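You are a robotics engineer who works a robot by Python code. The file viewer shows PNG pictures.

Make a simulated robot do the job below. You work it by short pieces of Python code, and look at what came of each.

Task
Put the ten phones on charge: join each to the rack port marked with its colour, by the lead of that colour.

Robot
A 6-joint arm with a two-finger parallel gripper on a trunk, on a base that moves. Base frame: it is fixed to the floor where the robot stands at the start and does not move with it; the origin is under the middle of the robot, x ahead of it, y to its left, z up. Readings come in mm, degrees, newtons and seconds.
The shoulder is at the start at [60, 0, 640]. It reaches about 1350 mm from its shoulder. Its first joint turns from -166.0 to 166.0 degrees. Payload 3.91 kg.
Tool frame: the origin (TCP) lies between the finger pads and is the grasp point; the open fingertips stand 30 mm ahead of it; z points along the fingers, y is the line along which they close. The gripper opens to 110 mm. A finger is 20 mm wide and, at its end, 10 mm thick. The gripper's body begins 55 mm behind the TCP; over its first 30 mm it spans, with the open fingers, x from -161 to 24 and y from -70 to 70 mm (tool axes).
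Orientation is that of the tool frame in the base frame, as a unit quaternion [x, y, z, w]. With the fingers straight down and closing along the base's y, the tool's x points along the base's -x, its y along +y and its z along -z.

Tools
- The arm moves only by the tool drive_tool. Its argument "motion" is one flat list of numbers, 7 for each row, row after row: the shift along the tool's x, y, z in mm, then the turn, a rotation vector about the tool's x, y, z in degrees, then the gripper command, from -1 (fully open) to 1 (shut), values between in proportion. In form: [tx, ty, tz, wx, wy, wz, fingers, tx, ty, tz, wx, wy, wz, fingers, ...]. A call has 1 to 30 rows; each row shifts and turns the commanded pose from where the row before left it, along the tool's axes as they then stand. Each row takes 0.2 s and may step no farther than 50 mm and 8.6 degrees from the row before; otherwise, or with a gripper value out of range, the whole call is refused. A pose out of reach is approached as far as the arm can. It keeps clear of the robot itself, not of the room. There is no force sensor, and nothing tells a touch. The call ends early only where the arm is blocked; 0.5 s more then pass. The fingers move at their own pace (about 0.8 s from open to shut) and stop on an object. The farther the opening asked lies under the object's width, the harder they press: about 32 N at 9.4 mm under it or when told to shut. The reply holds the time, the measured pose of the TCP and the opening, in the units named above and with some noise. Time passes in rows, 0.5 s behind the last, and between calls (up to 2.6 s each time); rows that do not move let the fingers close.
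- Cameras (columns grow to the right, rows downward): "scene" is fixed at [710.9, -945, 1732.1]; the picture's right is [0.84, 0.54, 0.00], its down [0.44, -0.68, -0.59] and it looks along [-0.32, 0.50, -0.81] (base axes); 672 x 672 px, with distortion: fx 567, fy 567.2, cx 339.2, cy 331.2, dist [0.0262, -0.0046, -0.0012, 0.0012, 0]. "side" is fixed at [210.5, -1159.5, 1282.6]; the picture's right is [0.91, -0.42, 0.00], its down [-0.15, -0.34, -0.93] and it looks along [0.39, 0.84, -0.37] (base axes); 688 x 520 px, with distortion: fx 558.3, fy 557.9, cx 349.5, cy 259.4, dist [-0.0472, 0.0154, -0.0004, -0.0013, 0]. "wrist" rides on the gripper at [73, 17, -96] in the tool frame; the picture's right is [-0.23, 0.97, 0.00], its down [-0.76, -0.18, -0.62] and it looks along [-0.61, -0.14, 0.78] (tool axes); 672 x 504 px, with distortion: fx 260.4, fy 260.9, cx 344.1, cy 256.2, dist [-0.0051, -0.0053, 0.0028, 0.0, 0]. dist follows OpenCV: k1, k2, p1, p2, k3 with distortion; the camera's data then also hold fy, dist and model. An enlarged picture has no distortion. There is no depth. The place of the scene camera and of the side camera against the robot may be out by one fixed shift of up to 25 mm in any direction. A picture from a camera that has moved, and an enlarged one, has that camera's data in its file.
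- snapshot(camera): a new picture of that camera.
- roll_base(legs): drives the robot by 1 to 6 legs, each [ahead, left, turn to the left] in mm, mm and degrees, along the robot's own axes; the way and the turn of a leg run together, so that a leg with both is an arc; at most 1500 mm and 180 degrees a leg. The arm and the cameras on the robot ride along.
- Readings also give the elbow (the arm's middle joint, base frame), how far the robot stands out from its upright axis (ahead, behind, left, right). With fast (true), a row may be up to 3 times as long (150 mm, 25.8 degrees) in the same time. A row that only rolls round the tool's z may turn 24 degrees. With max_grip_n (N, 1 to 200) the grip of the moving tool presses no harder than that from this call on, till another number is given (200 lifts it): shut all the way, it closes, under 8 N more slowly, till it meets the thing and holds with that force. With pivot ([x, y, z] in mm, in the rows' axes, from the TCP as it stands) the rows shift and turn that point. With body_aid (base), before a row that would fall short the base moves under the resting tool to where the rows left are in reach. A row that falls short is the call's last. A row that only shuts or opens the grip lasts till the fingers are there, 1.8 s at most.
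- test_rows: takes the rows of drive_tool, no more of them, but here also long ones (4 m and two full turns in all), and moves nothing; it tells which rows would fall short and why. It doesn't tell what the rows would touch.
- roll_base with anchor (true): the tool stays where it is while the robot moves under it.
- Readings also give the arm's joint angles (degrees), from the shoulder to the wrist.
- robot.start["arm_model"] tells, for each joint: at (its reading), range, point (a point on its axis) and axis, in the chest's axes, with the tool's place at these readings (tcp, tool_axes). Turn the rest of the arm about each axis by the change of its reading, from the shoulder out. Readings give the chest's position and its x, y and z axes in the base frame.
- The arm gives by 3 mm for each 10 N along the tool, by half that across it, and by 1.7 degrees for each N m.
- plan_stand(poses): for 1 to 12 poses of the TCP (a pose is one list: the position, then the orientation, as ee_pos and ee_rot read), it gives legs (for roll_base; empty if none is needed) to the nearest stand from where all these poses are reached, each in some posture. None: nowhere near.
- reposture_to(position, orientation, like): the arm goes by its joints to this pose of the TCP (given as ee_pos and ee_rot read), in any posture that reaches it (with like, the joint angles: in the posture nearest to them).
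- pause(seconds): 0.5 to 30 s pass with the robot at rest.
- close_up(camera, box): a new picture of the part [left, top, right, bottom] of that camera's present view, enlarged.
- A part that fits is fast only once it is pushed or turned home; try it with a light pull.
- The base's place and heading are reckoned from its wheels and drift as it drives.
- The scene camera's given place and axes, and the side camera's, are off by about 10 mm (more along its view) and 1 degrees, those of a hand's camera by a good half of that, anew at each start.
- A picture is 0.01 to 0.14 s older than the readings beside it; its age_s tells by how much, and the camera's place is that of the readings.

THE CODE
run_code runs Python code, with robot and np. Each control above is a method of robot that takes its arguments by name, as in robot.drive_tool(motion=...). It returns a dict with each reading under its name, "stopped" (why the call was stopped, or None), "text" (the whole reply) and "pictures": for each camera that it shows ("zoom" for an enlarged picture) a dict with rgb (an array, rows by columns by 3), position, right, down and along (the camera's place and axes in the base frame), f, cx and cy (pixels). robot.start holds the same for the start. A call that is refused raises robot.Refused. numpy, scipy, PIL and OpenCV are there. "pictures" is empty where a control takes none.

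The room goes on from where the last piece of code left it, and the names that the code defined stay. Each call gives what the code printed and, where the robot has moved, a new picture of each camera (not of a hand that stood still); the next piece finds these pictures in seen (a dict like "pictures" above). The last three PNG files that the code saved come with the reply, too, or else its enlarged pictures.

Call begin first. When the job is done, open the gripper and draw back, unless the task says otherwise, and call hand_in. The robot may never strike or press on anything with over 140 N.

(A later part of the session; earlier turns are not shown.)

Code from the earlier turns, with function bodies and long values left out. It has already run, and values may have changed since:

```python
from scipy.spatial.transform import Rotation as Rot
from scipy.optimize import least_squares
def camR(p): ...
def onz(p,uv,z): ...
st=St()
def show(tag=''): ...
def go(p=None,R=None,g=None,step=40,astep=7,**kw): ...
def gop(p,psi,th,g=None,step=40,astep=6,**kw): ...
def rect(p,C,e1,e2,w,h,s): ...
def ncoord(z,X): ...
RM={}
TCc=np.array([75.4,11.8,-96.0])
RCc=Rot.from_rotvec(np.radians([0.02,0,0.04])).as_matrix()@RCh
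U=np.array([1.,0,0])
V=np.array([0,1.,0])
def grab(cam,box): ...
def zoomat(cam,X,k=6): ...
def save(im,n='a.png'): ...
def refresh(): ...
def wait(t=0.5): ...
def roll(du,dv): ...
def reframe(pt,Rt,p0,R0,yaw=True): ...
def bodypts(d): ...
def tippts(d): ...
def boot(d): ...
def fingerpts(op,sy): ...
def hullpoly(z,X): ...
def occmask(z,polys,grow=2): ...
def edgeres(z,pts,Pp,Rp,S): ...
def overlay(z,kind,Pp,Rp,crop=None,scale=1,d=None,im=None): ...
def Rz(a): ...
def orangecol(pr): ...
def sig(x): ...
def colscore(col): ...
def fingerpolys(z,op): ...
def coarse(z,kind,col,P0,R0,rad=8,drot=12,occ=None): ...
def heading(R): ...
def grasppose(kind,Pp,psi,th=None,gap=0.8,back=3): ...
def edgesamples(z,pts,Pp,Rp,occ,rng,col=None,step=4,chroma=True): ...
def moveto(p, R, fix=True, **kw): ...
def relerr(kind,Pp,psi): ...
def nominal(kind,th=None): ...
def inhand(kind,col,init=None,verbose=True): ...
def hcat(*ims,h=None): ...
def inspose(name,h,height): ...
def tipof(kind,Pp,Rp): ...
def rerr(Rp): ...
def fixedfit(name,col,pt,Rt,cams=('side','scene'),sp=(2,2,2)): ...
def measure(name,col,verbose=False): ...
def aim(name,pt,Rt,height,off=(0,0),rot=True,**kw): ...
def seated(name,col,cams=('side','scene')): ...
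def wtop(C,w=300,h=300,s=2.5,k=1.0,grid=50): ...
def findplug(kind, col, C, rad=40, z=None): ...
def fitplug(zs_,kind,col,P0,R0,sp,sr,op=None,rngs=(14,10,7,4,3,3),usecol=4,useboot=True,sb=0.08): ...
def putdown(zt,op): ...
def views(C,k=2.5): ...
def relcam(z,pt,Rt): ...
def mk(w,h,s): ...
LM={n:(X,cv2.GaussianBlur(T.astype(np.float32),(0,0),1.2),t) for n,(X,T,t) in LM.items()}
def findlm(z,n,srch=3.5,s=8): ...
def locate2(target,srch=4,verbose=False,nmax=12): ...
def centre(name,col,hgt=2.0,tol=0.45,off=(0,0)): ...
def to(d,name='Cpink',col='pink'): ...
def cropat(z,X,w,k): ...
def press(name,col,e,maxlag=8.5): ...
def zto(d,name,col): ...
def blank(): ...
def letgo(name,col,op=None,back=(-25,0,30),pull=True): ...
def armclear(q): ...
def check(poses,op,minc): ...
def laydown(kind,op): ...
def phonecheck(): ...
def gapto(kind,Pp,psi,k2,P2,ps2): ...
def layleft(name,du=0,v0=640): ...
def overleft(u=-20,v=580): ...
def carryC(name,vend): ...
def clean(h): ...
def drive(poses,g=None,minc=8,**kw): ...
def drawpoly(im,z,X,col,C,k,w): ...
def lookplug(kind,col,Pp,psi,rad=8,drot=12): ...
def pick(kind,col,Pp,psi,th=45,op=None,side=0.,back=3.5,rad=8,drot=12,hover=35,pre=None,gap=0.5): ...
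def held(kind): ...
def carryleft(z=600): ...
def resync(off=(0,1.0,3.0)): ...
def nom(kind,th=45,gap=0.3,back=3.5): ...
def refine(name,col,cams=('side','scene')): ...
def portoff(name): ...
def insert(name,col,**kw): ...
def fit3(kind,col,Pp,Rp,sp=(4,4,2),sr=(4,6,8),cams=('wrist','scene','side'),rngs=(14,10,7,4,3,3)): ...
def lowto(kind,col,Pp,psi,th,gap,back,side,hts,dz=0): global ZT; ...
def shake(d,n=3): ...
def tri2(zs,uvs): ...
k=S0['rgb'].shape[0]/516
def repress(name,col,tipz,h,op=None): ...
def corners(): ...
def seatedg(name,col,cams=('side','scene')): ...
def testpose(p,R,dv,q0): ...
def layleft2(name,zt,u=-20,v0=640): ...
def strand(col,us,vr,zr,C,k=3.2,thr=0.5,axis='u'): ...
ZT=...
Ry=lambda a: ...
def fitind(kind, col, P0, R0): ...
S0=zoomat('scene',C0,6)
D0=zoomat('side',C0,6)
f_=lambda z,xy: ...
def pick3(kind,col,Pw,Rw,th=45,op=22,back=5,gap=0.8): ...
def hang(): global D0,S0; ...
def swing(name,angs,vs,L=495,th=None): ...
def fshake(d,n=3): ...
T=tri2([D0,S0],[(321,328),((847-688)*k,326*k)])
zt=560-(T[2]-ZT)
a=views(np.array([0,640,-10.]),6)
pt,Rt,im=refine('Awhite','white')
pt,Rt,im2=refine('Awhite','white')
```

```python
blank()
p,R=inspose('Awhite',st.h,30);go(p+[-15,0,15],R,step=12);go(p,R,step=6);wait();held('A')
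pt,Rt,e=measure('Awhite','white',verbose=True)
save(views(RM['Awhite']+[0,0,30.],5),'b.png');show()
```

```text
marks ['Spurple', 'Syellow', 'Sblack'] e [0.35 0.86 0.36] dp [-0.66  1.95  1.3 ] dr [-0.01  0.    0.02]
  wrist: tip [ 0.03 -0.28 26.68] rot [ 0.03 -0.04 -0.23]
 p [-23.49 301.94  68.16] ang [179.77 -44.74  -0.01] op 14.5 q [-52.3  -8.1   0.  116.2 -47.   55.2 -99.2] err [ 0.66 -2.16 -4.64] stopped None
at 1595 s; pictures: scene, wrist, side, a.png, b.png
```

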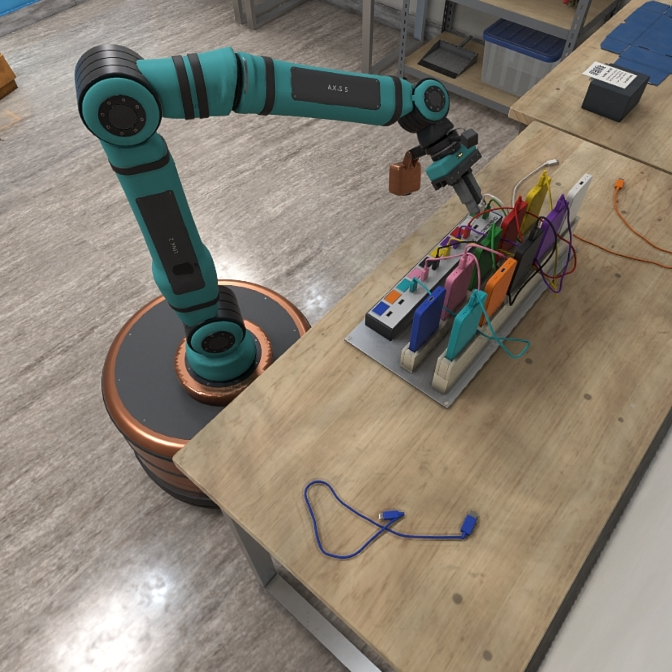

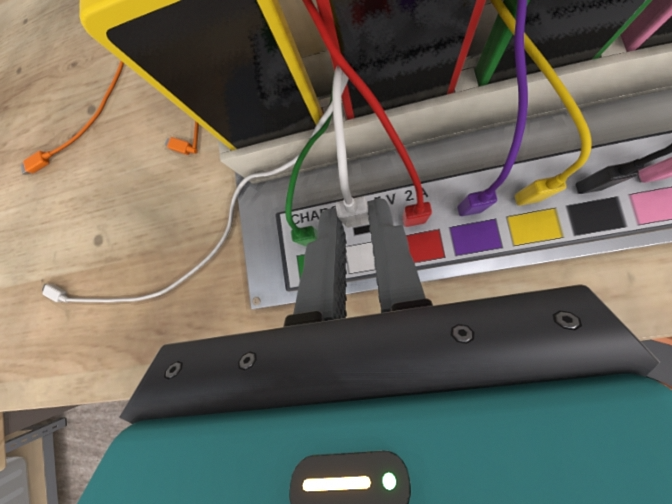

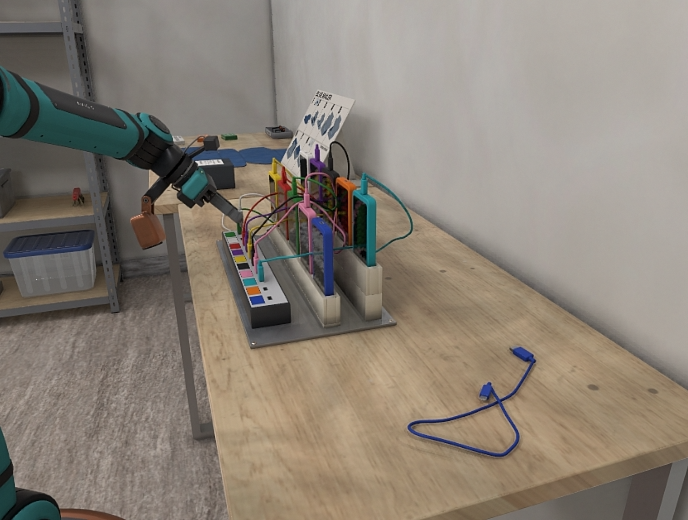

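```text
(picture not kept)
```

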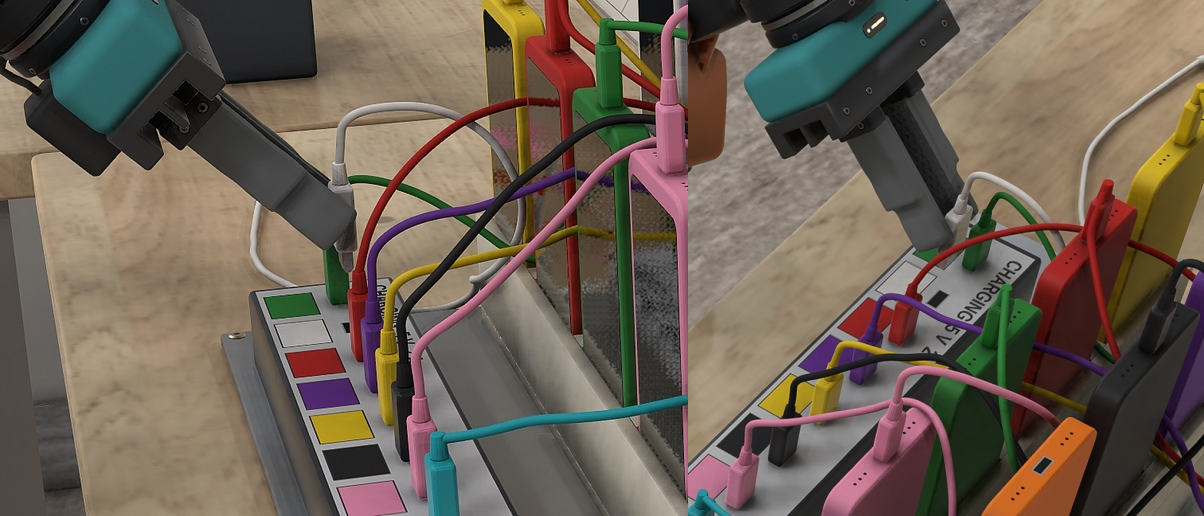

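```python
blank()
X0=np.array([-8,310,0.]);zs=zoomat('scene',X0,6);zw=zoomat('wrist',X0,2.2)
for n in('Awhite','Swhite','Sred','Spurple'):
    Y,sc=findlm(zs,n,3);print(n,None if Y is None else Y-LM[n][0],sc,LM[n][1].shape,LM[n][2],LM[n][0])
zw=relcam(zw,pt,Rt)
save(np.vstack([rect(zs,X0,-V,-U,150,80,8),rect(zw,X0,-V,-U,150,80,8)]),'b.png')
```

```text
Awhite [0.06 0.22 0.  ] 0.9682499170303345 (88, 152) 0.95 [  0. 304.   0.]
Swhite [ 0.17 -0.19  0.  ] 0.3076120615005493 (192, 280, 3) 0.7 [-20.2 304.    0. ]
Sred [ 0.11 -0.46  0.  ] 0.6299775838851929 (192, 280, 3) 0.9 [-20.2 266.    0. ]
Spurple [ 0.09 -0.24  0.  ] 0.4342016279697418 (192, 280, 3) 0.9 [-20.2 228.    0. ]
at 1595 s; pictures: a.png, b.png
```

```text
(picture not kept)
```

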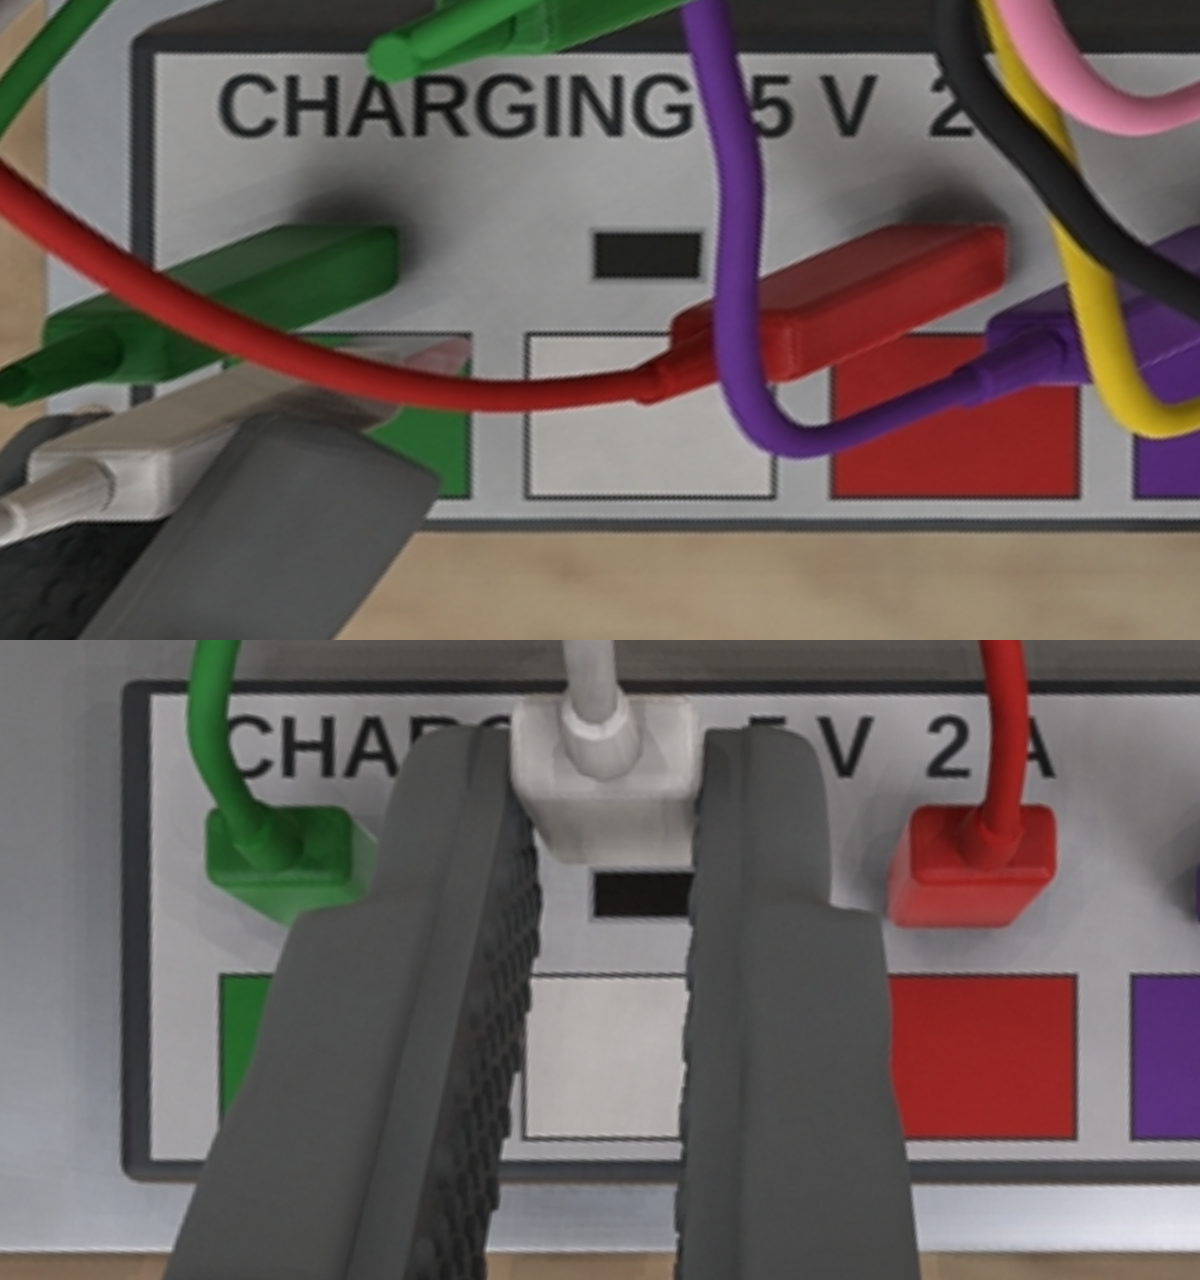

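```python
blank()
def addlm(n,z,X,w,h,off=(0,0,0),thr=0.85):
    X=np.array(X,float);T=rect(z,X,-V,-U,w,h,8).astype(np.float32).mean(2);LM[n]=(X+off,T,thr)
px=lambda x,y:np.array([-8+(320-y)/8,310+(600-x)/8,0])
for n,(x,y,w,h) in dict(TH=(310,107,9,10),TV=(850,106,8,10),T2=(947,107,7,10),TK1=(158,60,7,7),TK2=(158,514,7,7)).items():
    addlm(n,zw,px(x,y),w,h,(0,-0.35,0))
pt,Rt,e=measure('Awhite','white',verbose=True)
im=insert('Awhite','white')
save(im,'b.png');show()
```

```text
marks ['TV', 'T2', 'TH', 'TK1', 'TK2', 'Spurple', 'Syellow', 'Sblack'] e [0.86 1.39 0.16 0.16 0.95 1.16 1.62 0.51] dp [-0.62  1.65  1.11] dr [ 0.04 -0.04 -0.01]
  wrist: tip [ 0.1  -0.55 26.5 ] rot [ 0.09 -0.08 -0.26]
  wrist: tip [ 0.1  -0.55 26.5 ] rot [ 0.09 -0.08 -0.26]
  wrist: tip [ 0.25 -0.18  7.59] rot [0.04 0.   0.25]
  wrist: tip [0.36 0.48 3.3 ] rot [-0.   -0.06  0.24]
  wrist: tip [-0.23  0.6   2.44] rot [0.02 0.06 0.25]
  wrist: tip [-0.39 -0.07  1.67] rot [ 0.01 -0.03  0.25]
cmd -5.0  wrist: tip [ 0.07  0.02 -2.62] rot [ 0.08 -0.4   0.21]
cmd -12.0  wrist: tip [ 0.07 -0.12 -7.76] rot [ 0.13 -0.28  0.16]
cmd -14.0  wrist: tip [ 0.08 -0.12 -9.03] rot [ 0.15 -0.36  0.15]
cmd -16.0  wrist: tip [ 0.1  -0.12 -9.07] rot [ 0.22 -0.68  0.18]
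cmd -7.4  wrist: tip [ 0.02 -0.11 -9.03] rot [-0.    0.5   0.11]
seated? Awhite tip [ 0.04  0.14 -9.16] rot [-0.19  0.15  0.02] 147 0.26
 p [-61.36 303.76  71.78] ang [-179.76  -44.54    0.08] op 22.9 q [-56.   -9.9   0.  117.6 -47.1  57.9 -97.2] err [ 0.17 -0.27 -3.08] stopped None
at 1613 s; pictures: scene, wrist, side, a.png, b.png
```

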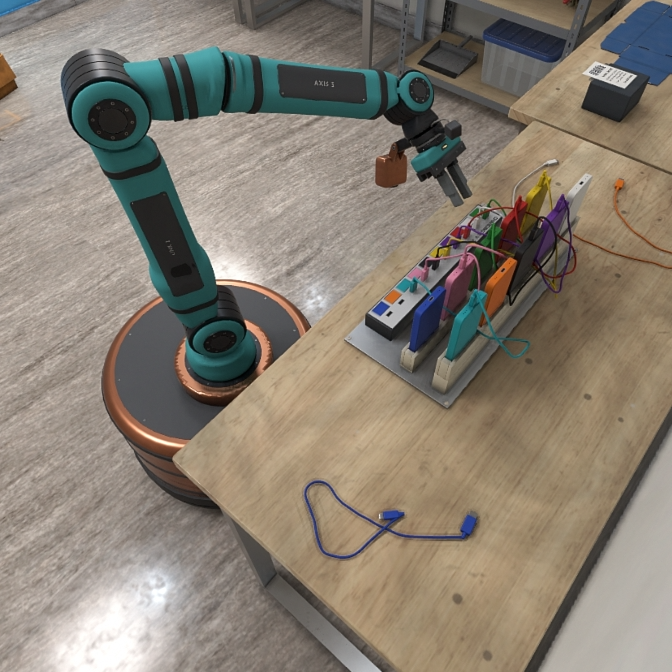

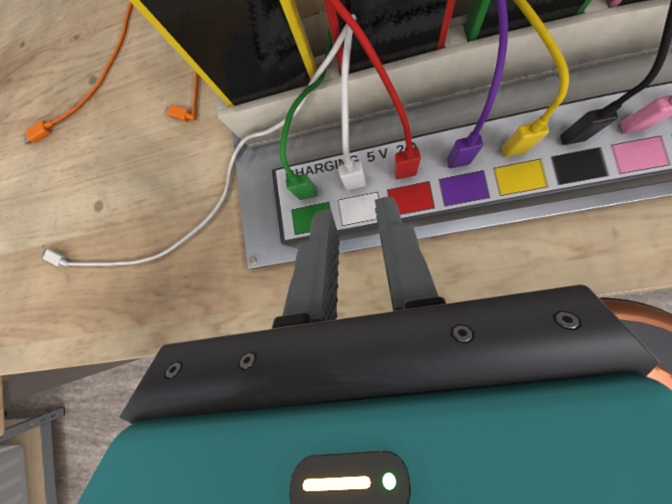

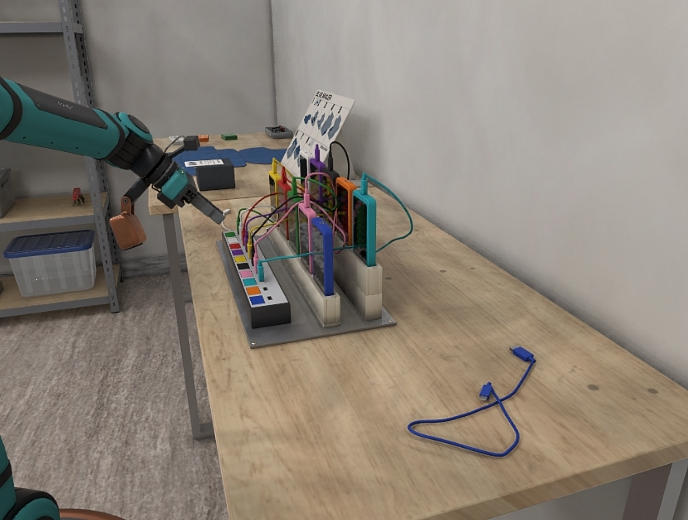

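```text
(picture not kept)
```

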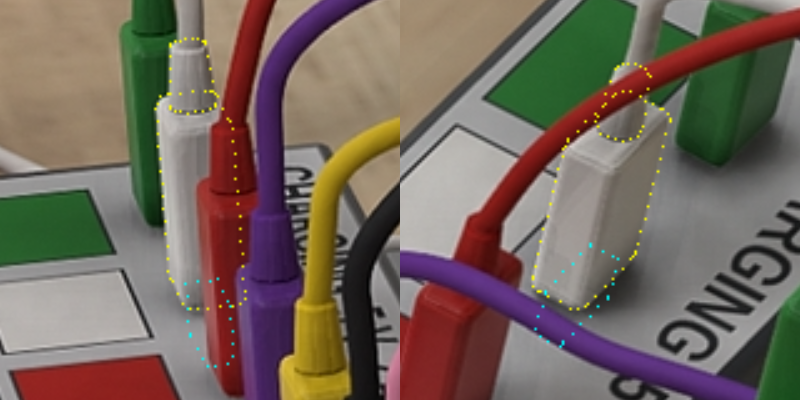

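```python
blank()
gop([-70,st.cp[1]+30,200],180,-35);gop([-10,620,110],70,10);wait();resync()
Pp,ps=findplug('C','white',[20,655],45)
Pp,ps,im0=lookplug('C','white',Pp,ps)
save(hcat(im0,zoomat('wrist',Pp,5)['rgb'],cropat(zoomat('scene',Pp,6),Pp,200,2.5),cropat(zoomat('side',Pp,6),Pp,200,2.5)),'b.png');show()
```

```text
find C white [  7.5 654.5 -38.2] 60 0.73
look C white [  7.32 654.13 -38.28] psi 58.6 score 0.63 143 0.15 bias 0.04
 p [ -8.01 622.19 107.07] ang [69.88  9.89  0.42] op 22.9 q [-53.8  22.    0.   69.6   2.1  78.5 -10.2] err [ 0. -1. -3.] stopped None
at 1619 s; pictures: scene, wrist, side, a.png, b.png
```

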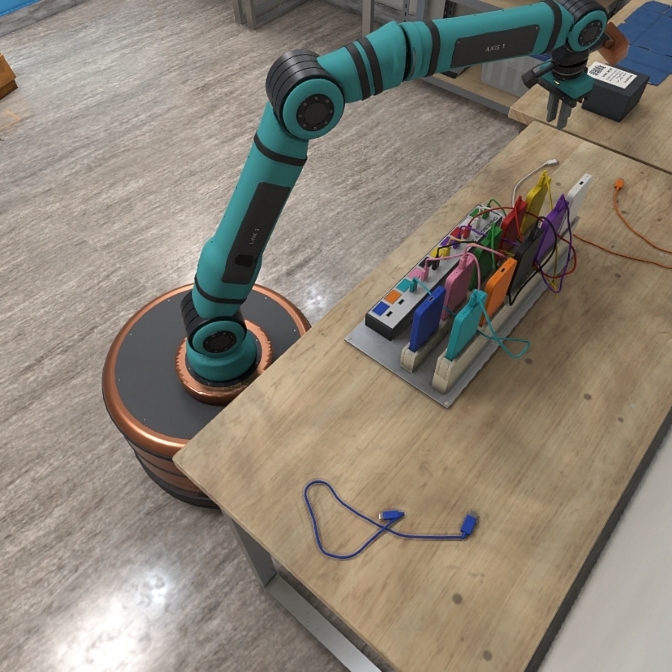

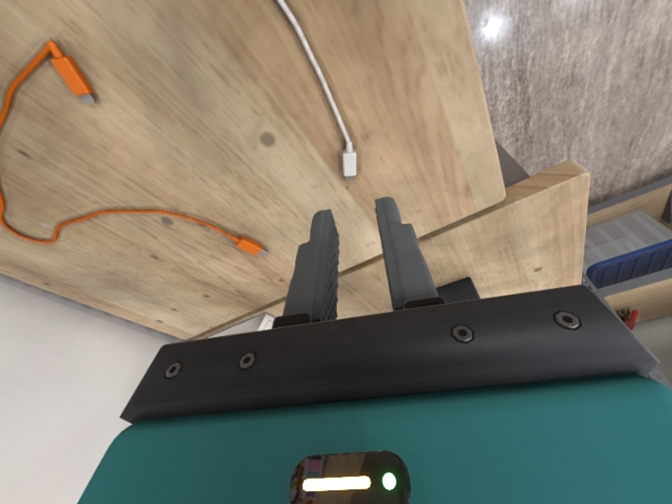

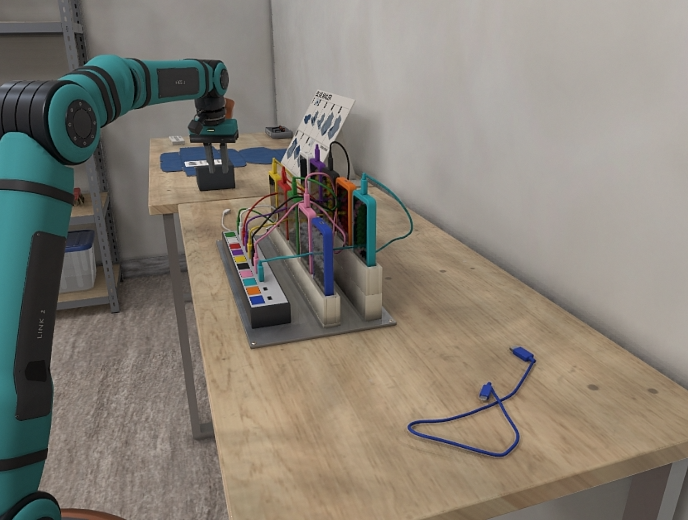

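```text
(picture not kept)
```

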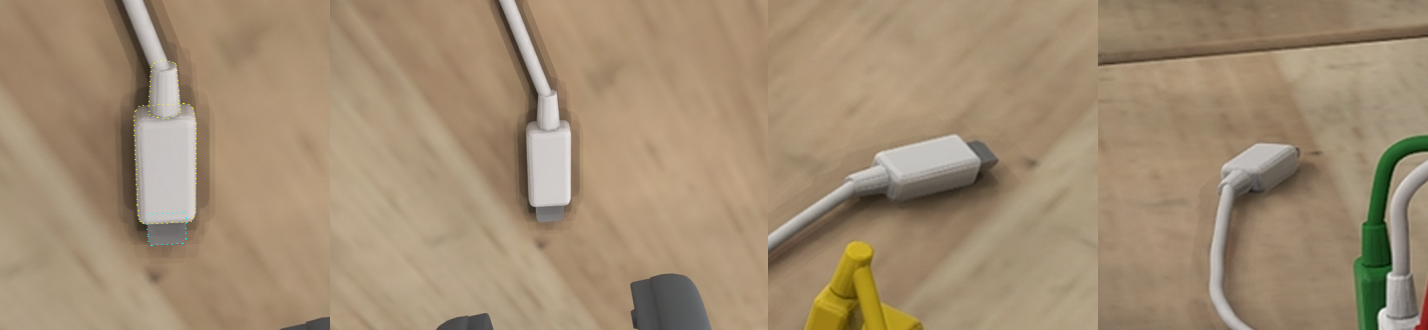

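```python
blank()
im=pickw('C','white',Pp,ps,th=45,back=8,gap=1.0);corners()
gop([st.cp[0]-10,st.cp[1]-40,100],st.psi,45,step=15)
gop([-20,530,270],120,10,step=20,astep=5)
gop([-20,420,380],180,-45,step=20,astep=5);wait();held('C')
a=views(np.array([30,350,100.]),3.5)
gop([-25,330,490],180,-45,step=15);wait();held('C')
save(im,'c.png');save(np.vstack([a,views(np.array([30,320,100.]),3.5)]),'b.png');show()
```

```text
look C white [  8.38 656.09 -38.33] psi 58.6 score 0.55 91 0.17 bias 0.11
look C white [  7.7  654.8  -38.25] psi 58.6 score 0.45 87 0.16 bias 0.14
look C white [  7.81 655.01 -38.18] psi 57.9 score 0.00 77 1.08 bias 0.01
  to go [ 0.04  0.47 -0.35] give 0.6
  opening 11.4
  in hand [ 0.92 -0.04  0.49] [-0.23 -0.01 -0.19]
finger corners in plug frame [[5.0, -0.0, 10.8], [-9.1, -0.0, -3.3]]
 p [-27.5  325.7  486.03] ang [-179.82  -45.25   -0.08] op 11.4 q [ -54.1   -0.2    0.    63.1  -37.9   90.1 -129.4] err [-2.5  -4.3  -3.97] stopped None
at 1642 s; pictures: scene, wrist, side, a.png, c.png, b.png
```

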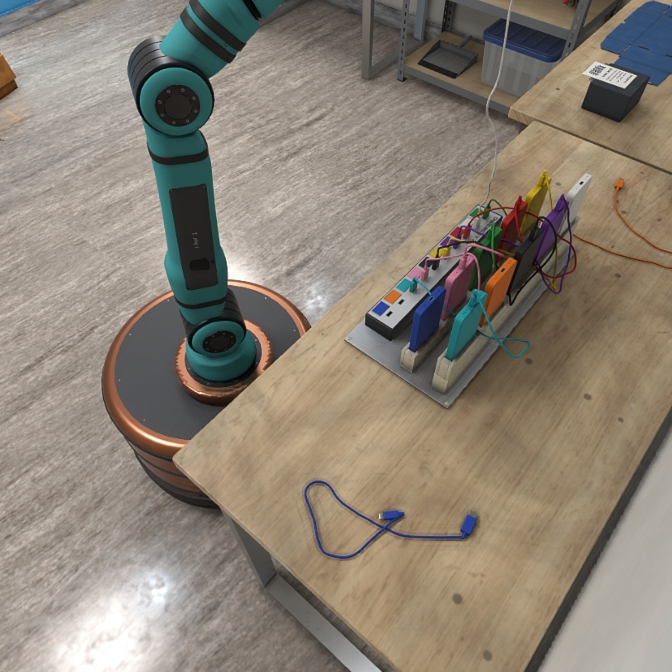

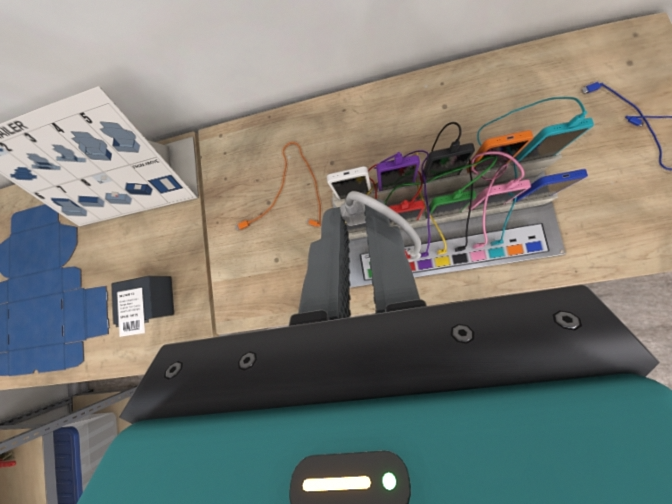

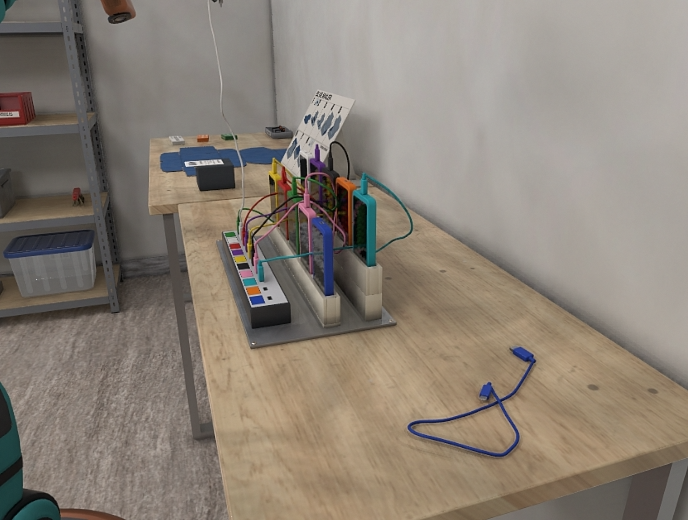

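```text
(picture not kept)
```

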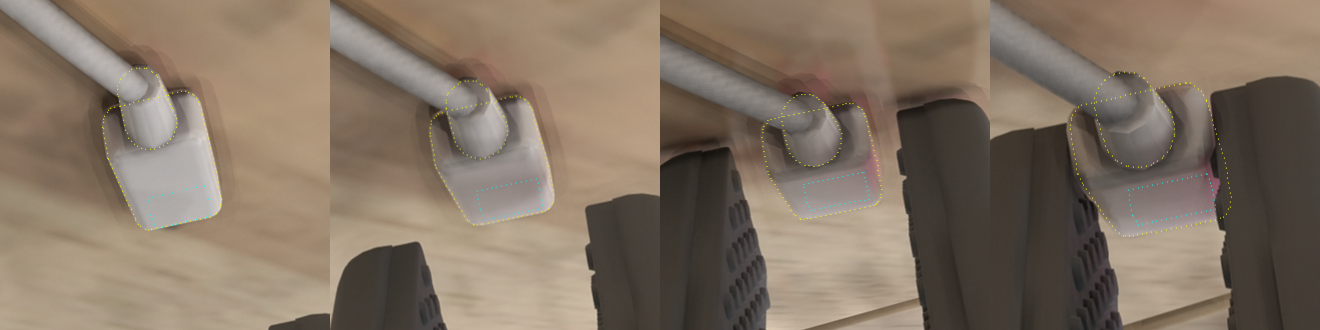

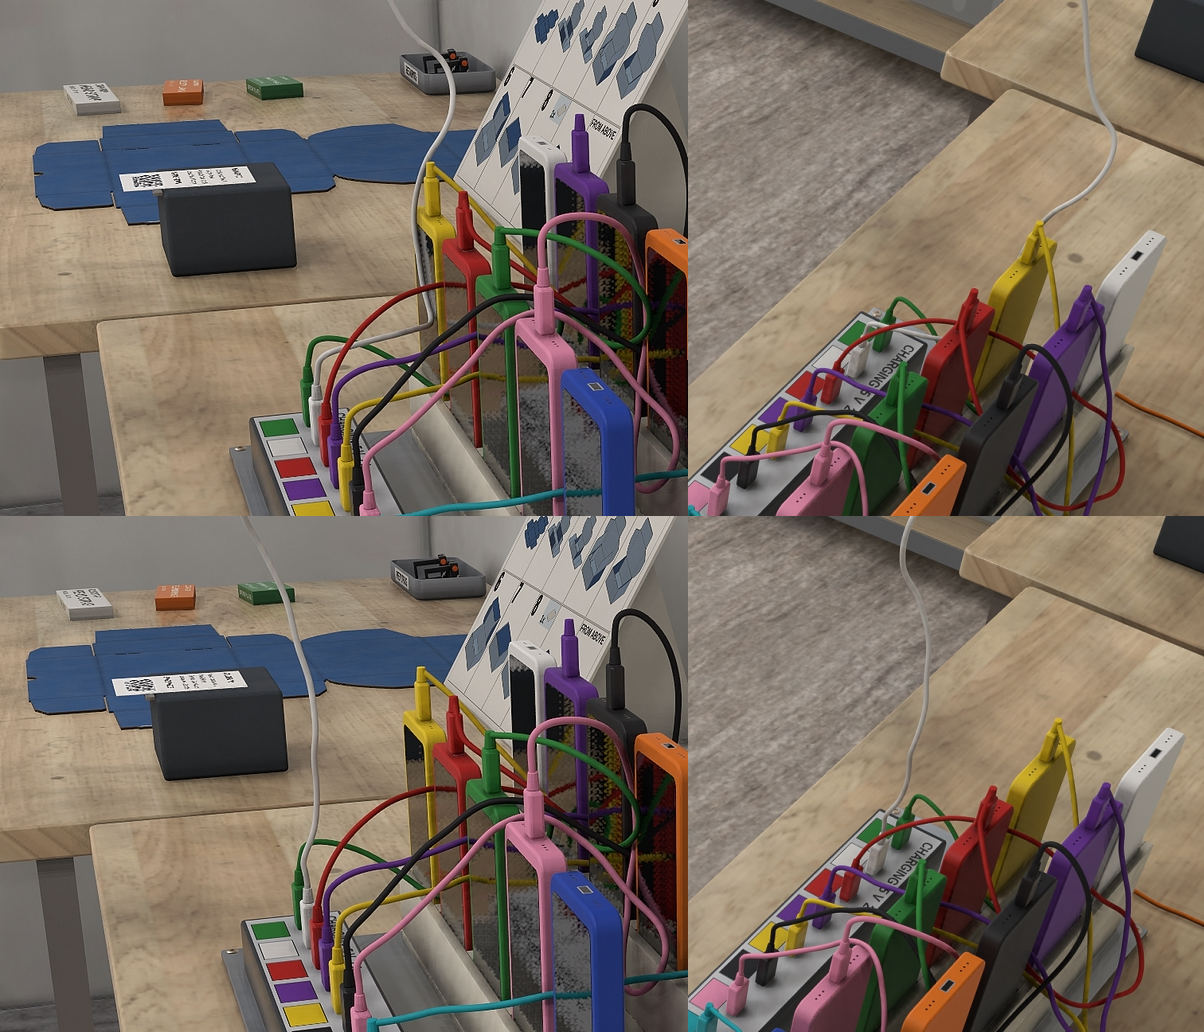

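```python
blank();resync()
swing('white',[5,20,32],[328,332,335],L=485)
a=views(np.array([110,310,140.]),3.5)
swing('white',[42,49],[335,335],L=485)
save(np.vstack([a,views(np.array([110,310,140.]),3.5)]),'b.png');show()
```

```text
p [339.75 334.31 353.86] ang [-179.87  -45.08   -0.03] op 11.4 q [ -30.    21.9    0.    49.   -25.9   71.7 -144.2] err [-0.55 -0.65 -3.95] stopped None
at 1657 s; pictures: scene, wrist, side, a.png, b.png
```

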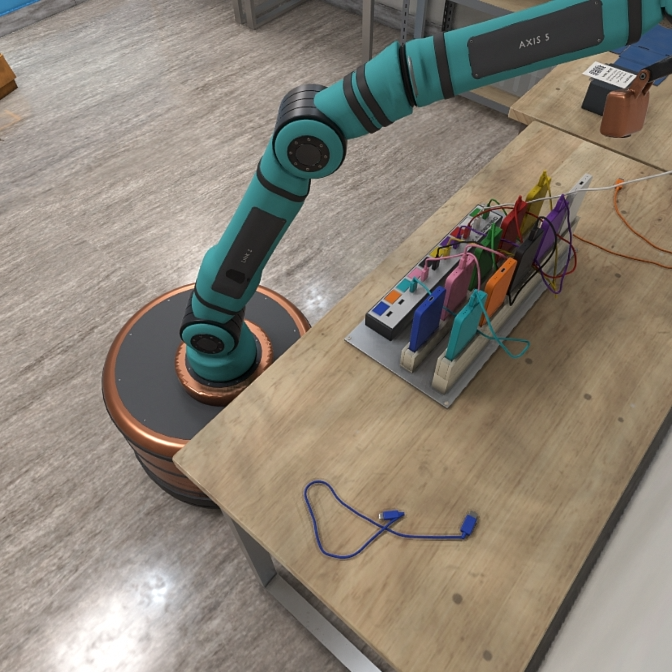

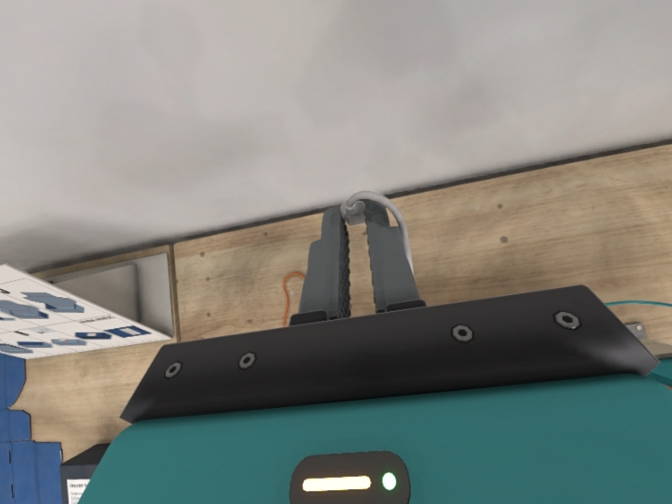

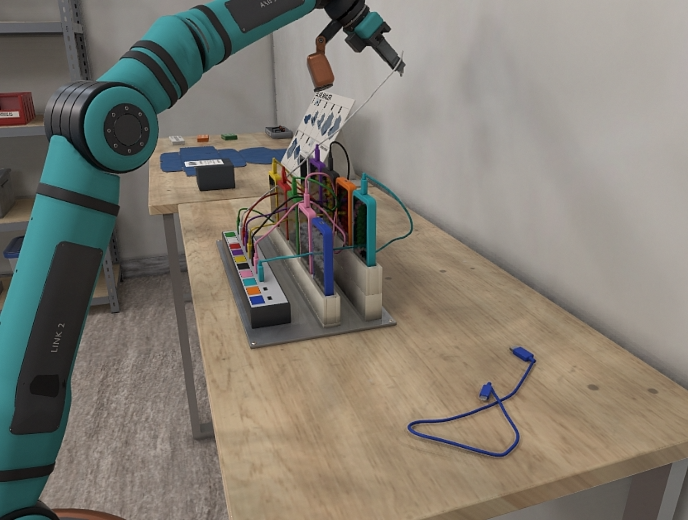

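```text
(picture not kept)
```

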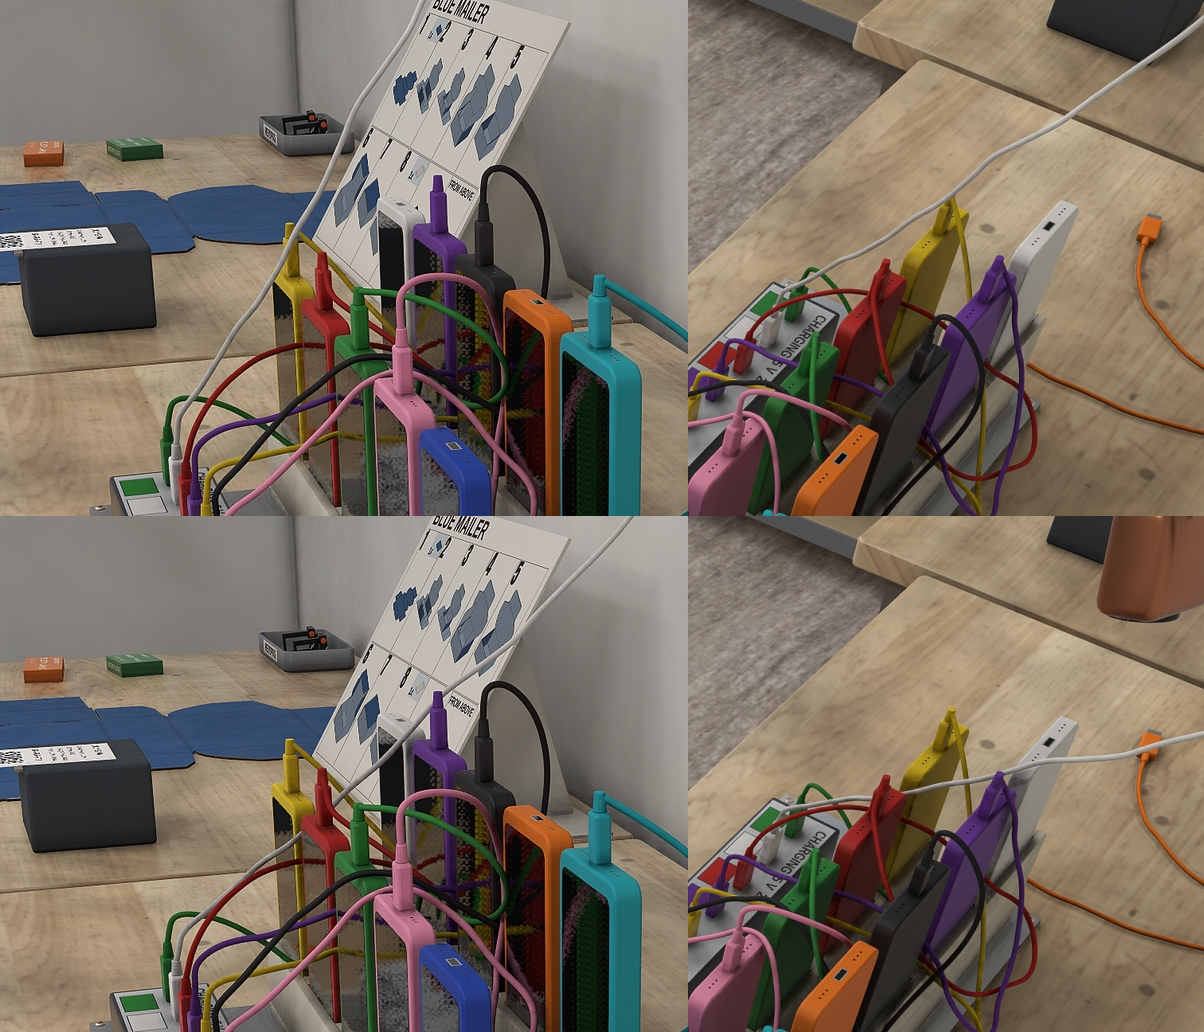

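```python
blank()
gop([345,335,285],180,-45,step=10);wait()
gop([300,345,255],180,-45,step=10)
gop([215,355,258],180,-45,step=10);wait();held('C')
a=views(np.array([170,330,150.]),3.5)
p,R=inspose('Cwhite',st.h,30);go(p+[18,0,12],R,step=8);go(p,R,step=5);wait();held('C')
save(np.vstack([a,views(RM['Cwhite']+[10,0,10.],4.5)]),'b.png')
pt,Rt,im=refine('Cwhite','white');corners();save(im,'c.png');show()
```

```text
Traceback (most recent call last):
  File "code195", line 8, in <module>
    pt,Rt,im=refine('Cwhite','white');corners();save(im,'c.png');show()
             ~~~~~~^^^^^^^^^^^^^^^^^^
  File "code98", line 3, in refine
    kind=name[0];d=DIM[kind];pt,Rt=locate2(name);hp,hR=st.h0;Pp=pt+Rt@hp;Rp=Rt@hR
                                   ~~~~~~~^^^^^^
  File "code43", line 37, in locate2
    if len(obs)<3: raise RuntimeError('few landmarks %s'%nn)
                   ^^^^^^^^^^^^^^^^^^^^^^^^^^^^^^^^^^^^^^^^^
RuntimeError: few landmarks ['Dpurple1', 'Dpurple-1']
at 1668 s; pictures: scene, wrist, side, a.png, b.png
```

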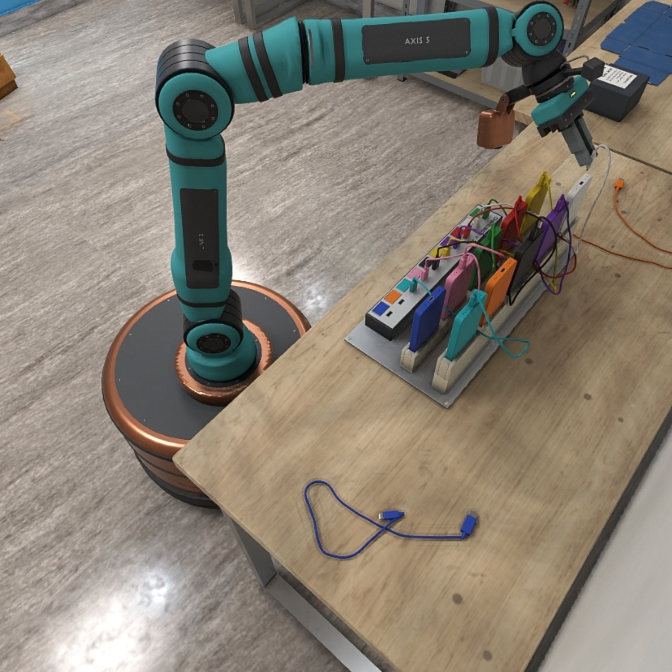

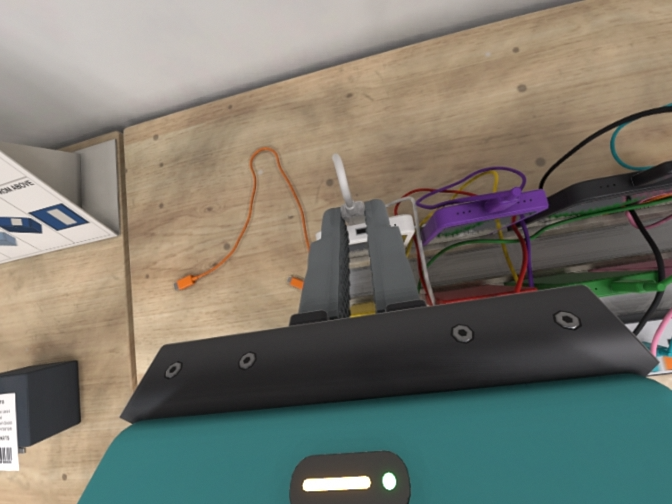

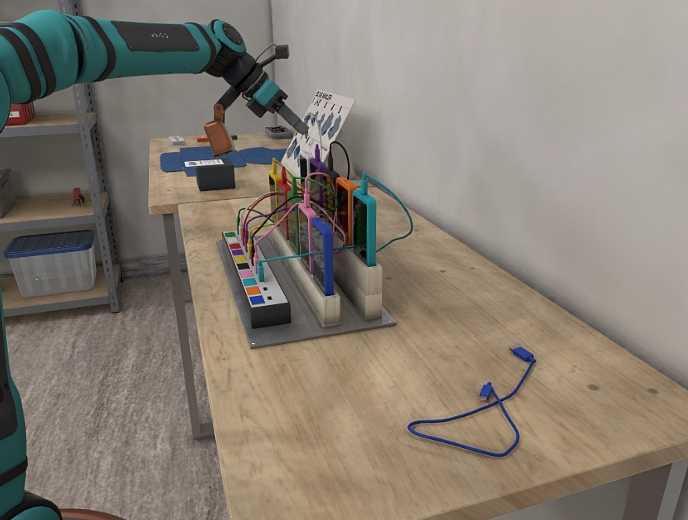

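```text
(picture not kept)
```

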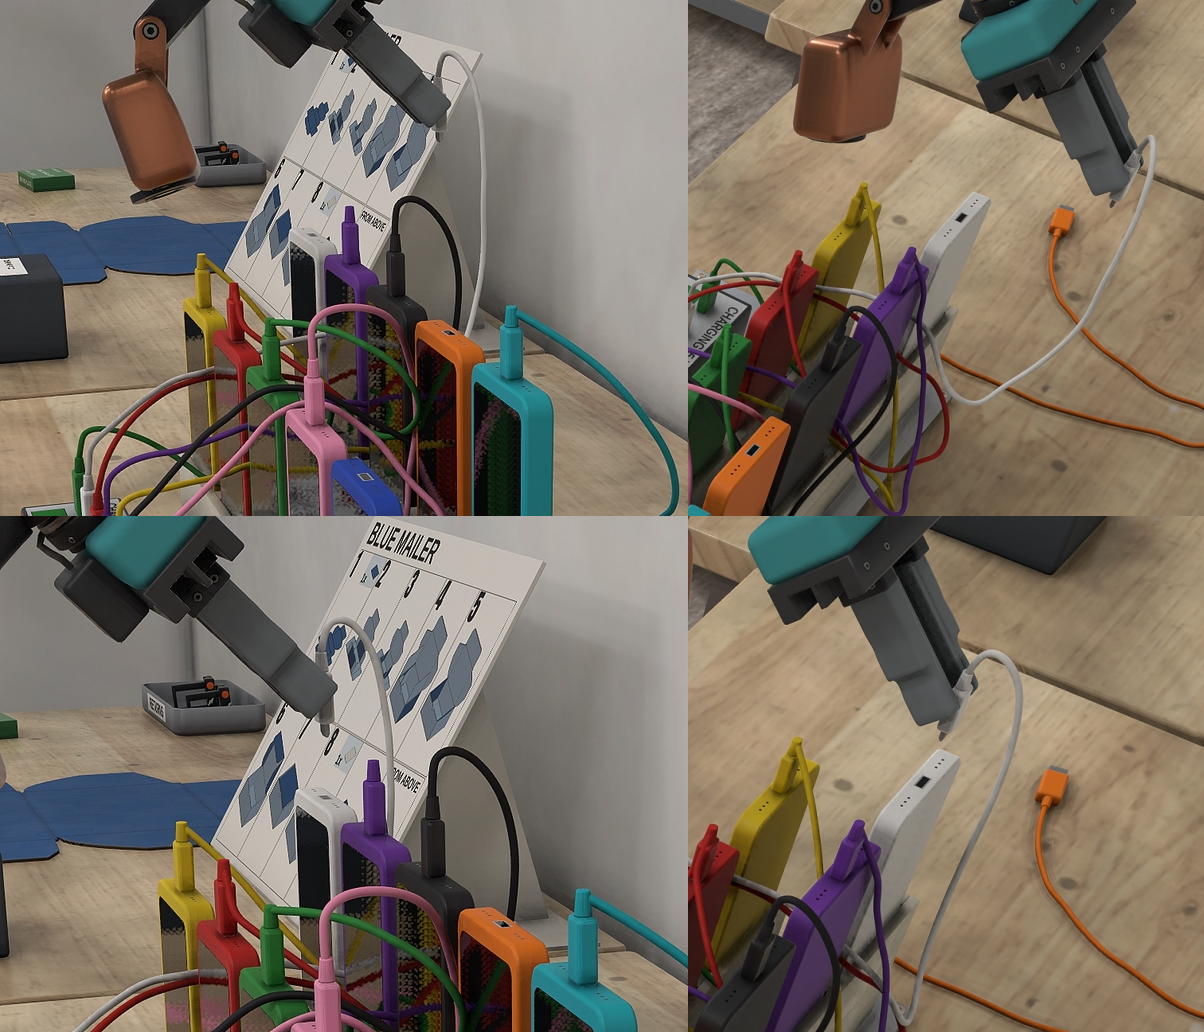

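```python
blank();refresh()
X0=RM['Cwhite'];zw=zoomat('wrist',X0,4)
print([(n,LM[n][1].shape,LM[n][2],LM[n][0].round(1)) for n in('Cwhite','Dwhite-1','Dwhite1','Dpurple1')])
a=rect(zw,X0,-V,-U,90,30,8);zs=zoomat('scene',X0,6);b=rect(zs,X0,-V,-U,90,30,8)
print(portoff('Cwhite'),portoff('Cpurple'))
f=grab('wrist',[0,0,672,504])
save(np.vstack([a,b]),'b.png');save(f['rgb'],'c.png');print(f['rgb'].shape)
```

```text
[('Cwhite', (59, 104), 0.8, array([156.2, 355. , 161.8])), ('Dwhite-1', (40, 104), 0.8, array([156.2, 335. , 161.8])), ('Dwhite1', (40, 104), 0.8, array([156.2, 375. , 161.8])), ('Dpurple1', (40, 104), 0.8, array([156.2, 283. , 161.8]))]
  port offset [[-0.07, 0.06], [-0.01, -0.2], [-0.01, -0.27]]
  port offset [[-0.14, -0.2]]
[-0.01 -0.2 ] [-0.14 -0.2 ]
(506, 672, 3)
at 1668 s; pictures: a.png, b.png, c.png
```

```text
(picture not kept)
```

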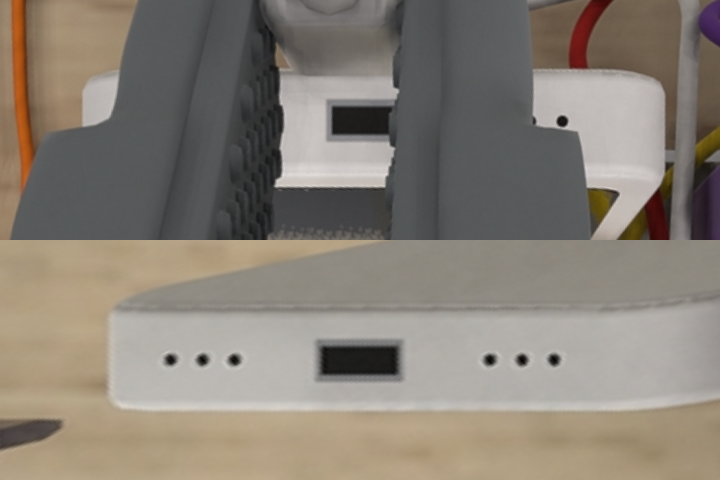

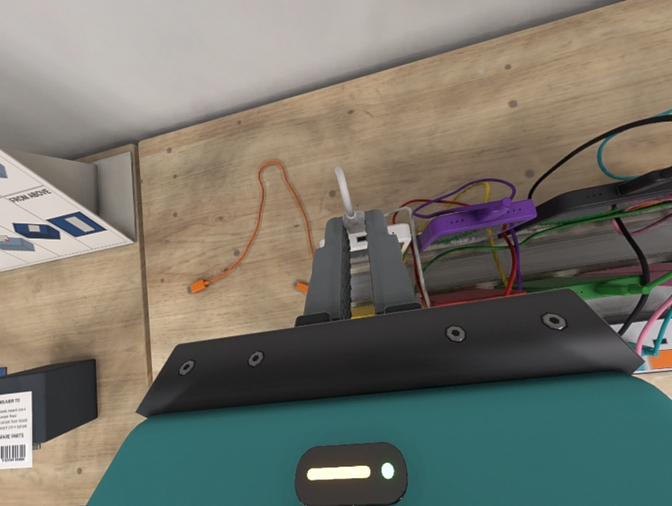

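```python
blank()
def solve(obs):
    f=st.w;o0=f['position'];R0=camR(f);X=np.array([o[0] for o in obs]);n_=np.array([o[1] for o in obs])
    def F(x):
        c=(X-o0-x[:3])@(R0@Rot.from_rotvec(np.radians(x[3:])).as_matrix().T).T
        return np.r_[((c[:,:2]/c[:,2:]-n_)/0.0006).ravel(),x[:3]/4,x[3:]/0.12]
    s_=least_squares(F,np.zeros(6));e=np.linalg.norm(s_.fun[:-6].reshape(-1,2),axis=1)
    R=R0@Rot.from_rotvec(np.radians(s_.x[3:])).as_matrix().T;Rt=R.T@RCc;pt=o0+s_.x[:3]-Rt@TCc
    print('e',e,'dp',pt-st.p,'dr',s_.x[3:]);return pt,Rt
addlm('Wl',zs,X0+[0,2.6,0],7,7.5,(0,0.2,0));addlm('Wd',zs,X0+[0,-24.4,0],3.5,4,(0,0.2,0))
obs=[]
for n in('Wl','Wd','Dpurple1','Dpurple-1'):
    z=zoomat('wrist',LM[n][0],4);Y,sc=findlm(z,n,3);print(n,Y-LM[n][0],sc);obs.append((LM[n][0],ncoord(z,Y)))
pt,Rt=solve(obs)
LM.pop('Wl');ims=[]
for i,uv in enumerate([(508,67),(513,103),(532,146),(176,214),(163,300),(222,165),(432,50)]):
    X=onz(f,np.array(uv,float),ZT);z=relcam(zoomat('wrist',X,3.2),pt,Rt);addlm('K%d'%i,z,X,24,24,thr=0.8);ims.append(LM['K%d'%i][1])
save(np.hstack(ims),'c.png')
pt,Rt=locate2('Cwhite',verbose=True)
pt,Rt,im=refine('Cwhite','white');corners();save(im,'b.png')
```

```text
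Wl [ 0.02 -1.59  0.  ] 0.9960683584213257
Wd [-0.13 -1.24  0.  ] 0.6803490519523621
Dpurple1 [-0.59 -1.37  0.  ] 0.9587409496307373
Dpurple-1 [-0.64 -1.44  0.  ] 0.9330606460571289
e [1.69 1.73 1.43 0.55] dp [0.1  1.31 0.06] dr [ 0.01 -0.    0.26]
  marks ['Dpurple1', 'Dpurple-1', 'K2', 'K1', 'K5', 'K6', 'K0', 'K3', 'K4'] e [0.77 0.57 0.2  0.26 0.32 0.08 0.2  0.21 0.29] dp [0.16 1.29 0.04] dr [0.01 0.   0.25]
  refine x [-1.33  0.02  0.49  0.01  1.1  -0.03  0.02 -0.    0.01] [15, 36, 62] 0.19
finger corners in plug frame [[6.1, -0.1, 10.5], [-7.7, -0.1, -3.9]]
at 1668 s; pictures: a.png, c.png, b.png
```

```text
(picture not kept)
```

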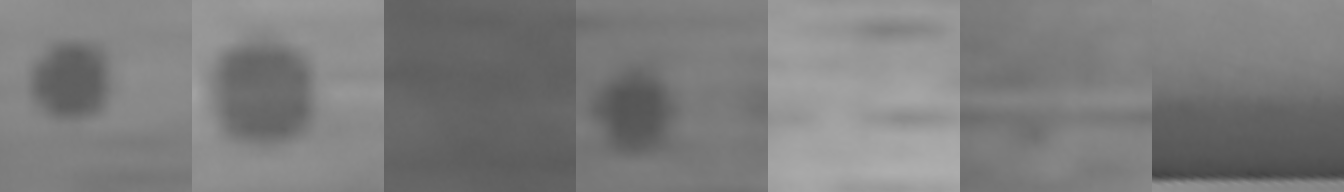

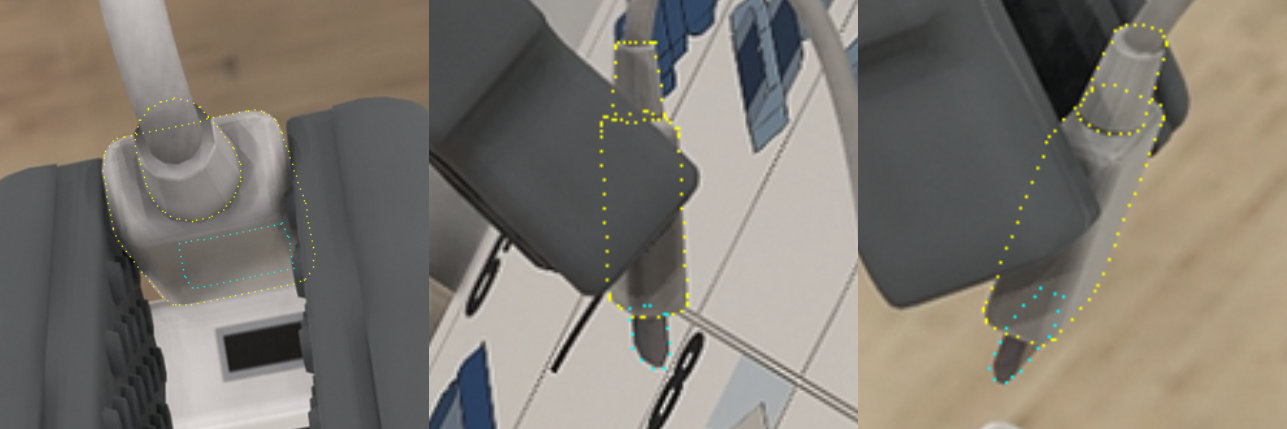

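```python
blank()
for n in('K2','K5','K6','Wd'): LM.pop(n)
im=insert('Cwhite','white')
save(im,'b.png');show()
```

```text
port offset [[-0.07, 0.06], [-0.01, -0.2], [-0.01, -0.27]]
  wrist: tip [ 1.07 -0.1  29.07] rot [-0.06 -1.04  0.31]
  wrist: tip [-0.26  0.45  7.76] rot [ 0.26  0.05 -0.32]
  wrist: tip [-0.22 -0.58  3.67] rot [ 0.26  0.05 -0.32]
  wrist: tip [-0.04  0.04  2.01] rot [ 0.25  0.05 -0.32]
cmd -5.0  wrist: tip [-0.05 -0.17 -2.3 ] rot [-0.1  -0.36 -0.37]
cmd -9.5  wrist: tip [ 0.04 -0.03 -5.97] rot [-0.02 -0.43 -0.35]
cmd -11.5  wrist: tip [ 0.15 -0.11 -6.96] rot [ 0.07 -0.52 -0.29]
cmd -13.5  wrist: tip [-0.19 -0.05 -7.01] rot [ 0.07 -0.83 -0.34]
cmd -5.3  wrist: tip [ 0.08  0.45 -6.29] rot [-0.1   0.18 -0.35]
   plug rose 0.7, phone about 1.0
seated? Cwhite tip [ 0.31  0.42 -6.77] rot [ 1.5  -0.1  -0.49] 156 0.25
 p [ 95.03 353.53 231.87] ang [179.63 -44.1    0.04] op 18.9 q [ -45.2    1.3    0.    89.2  -37.5   63.9 -119.1] err [ 0.77 -1.13 -3.22] stopped None
at 1683 s; pictures: scene, wrist, side, a.png, b.png
```

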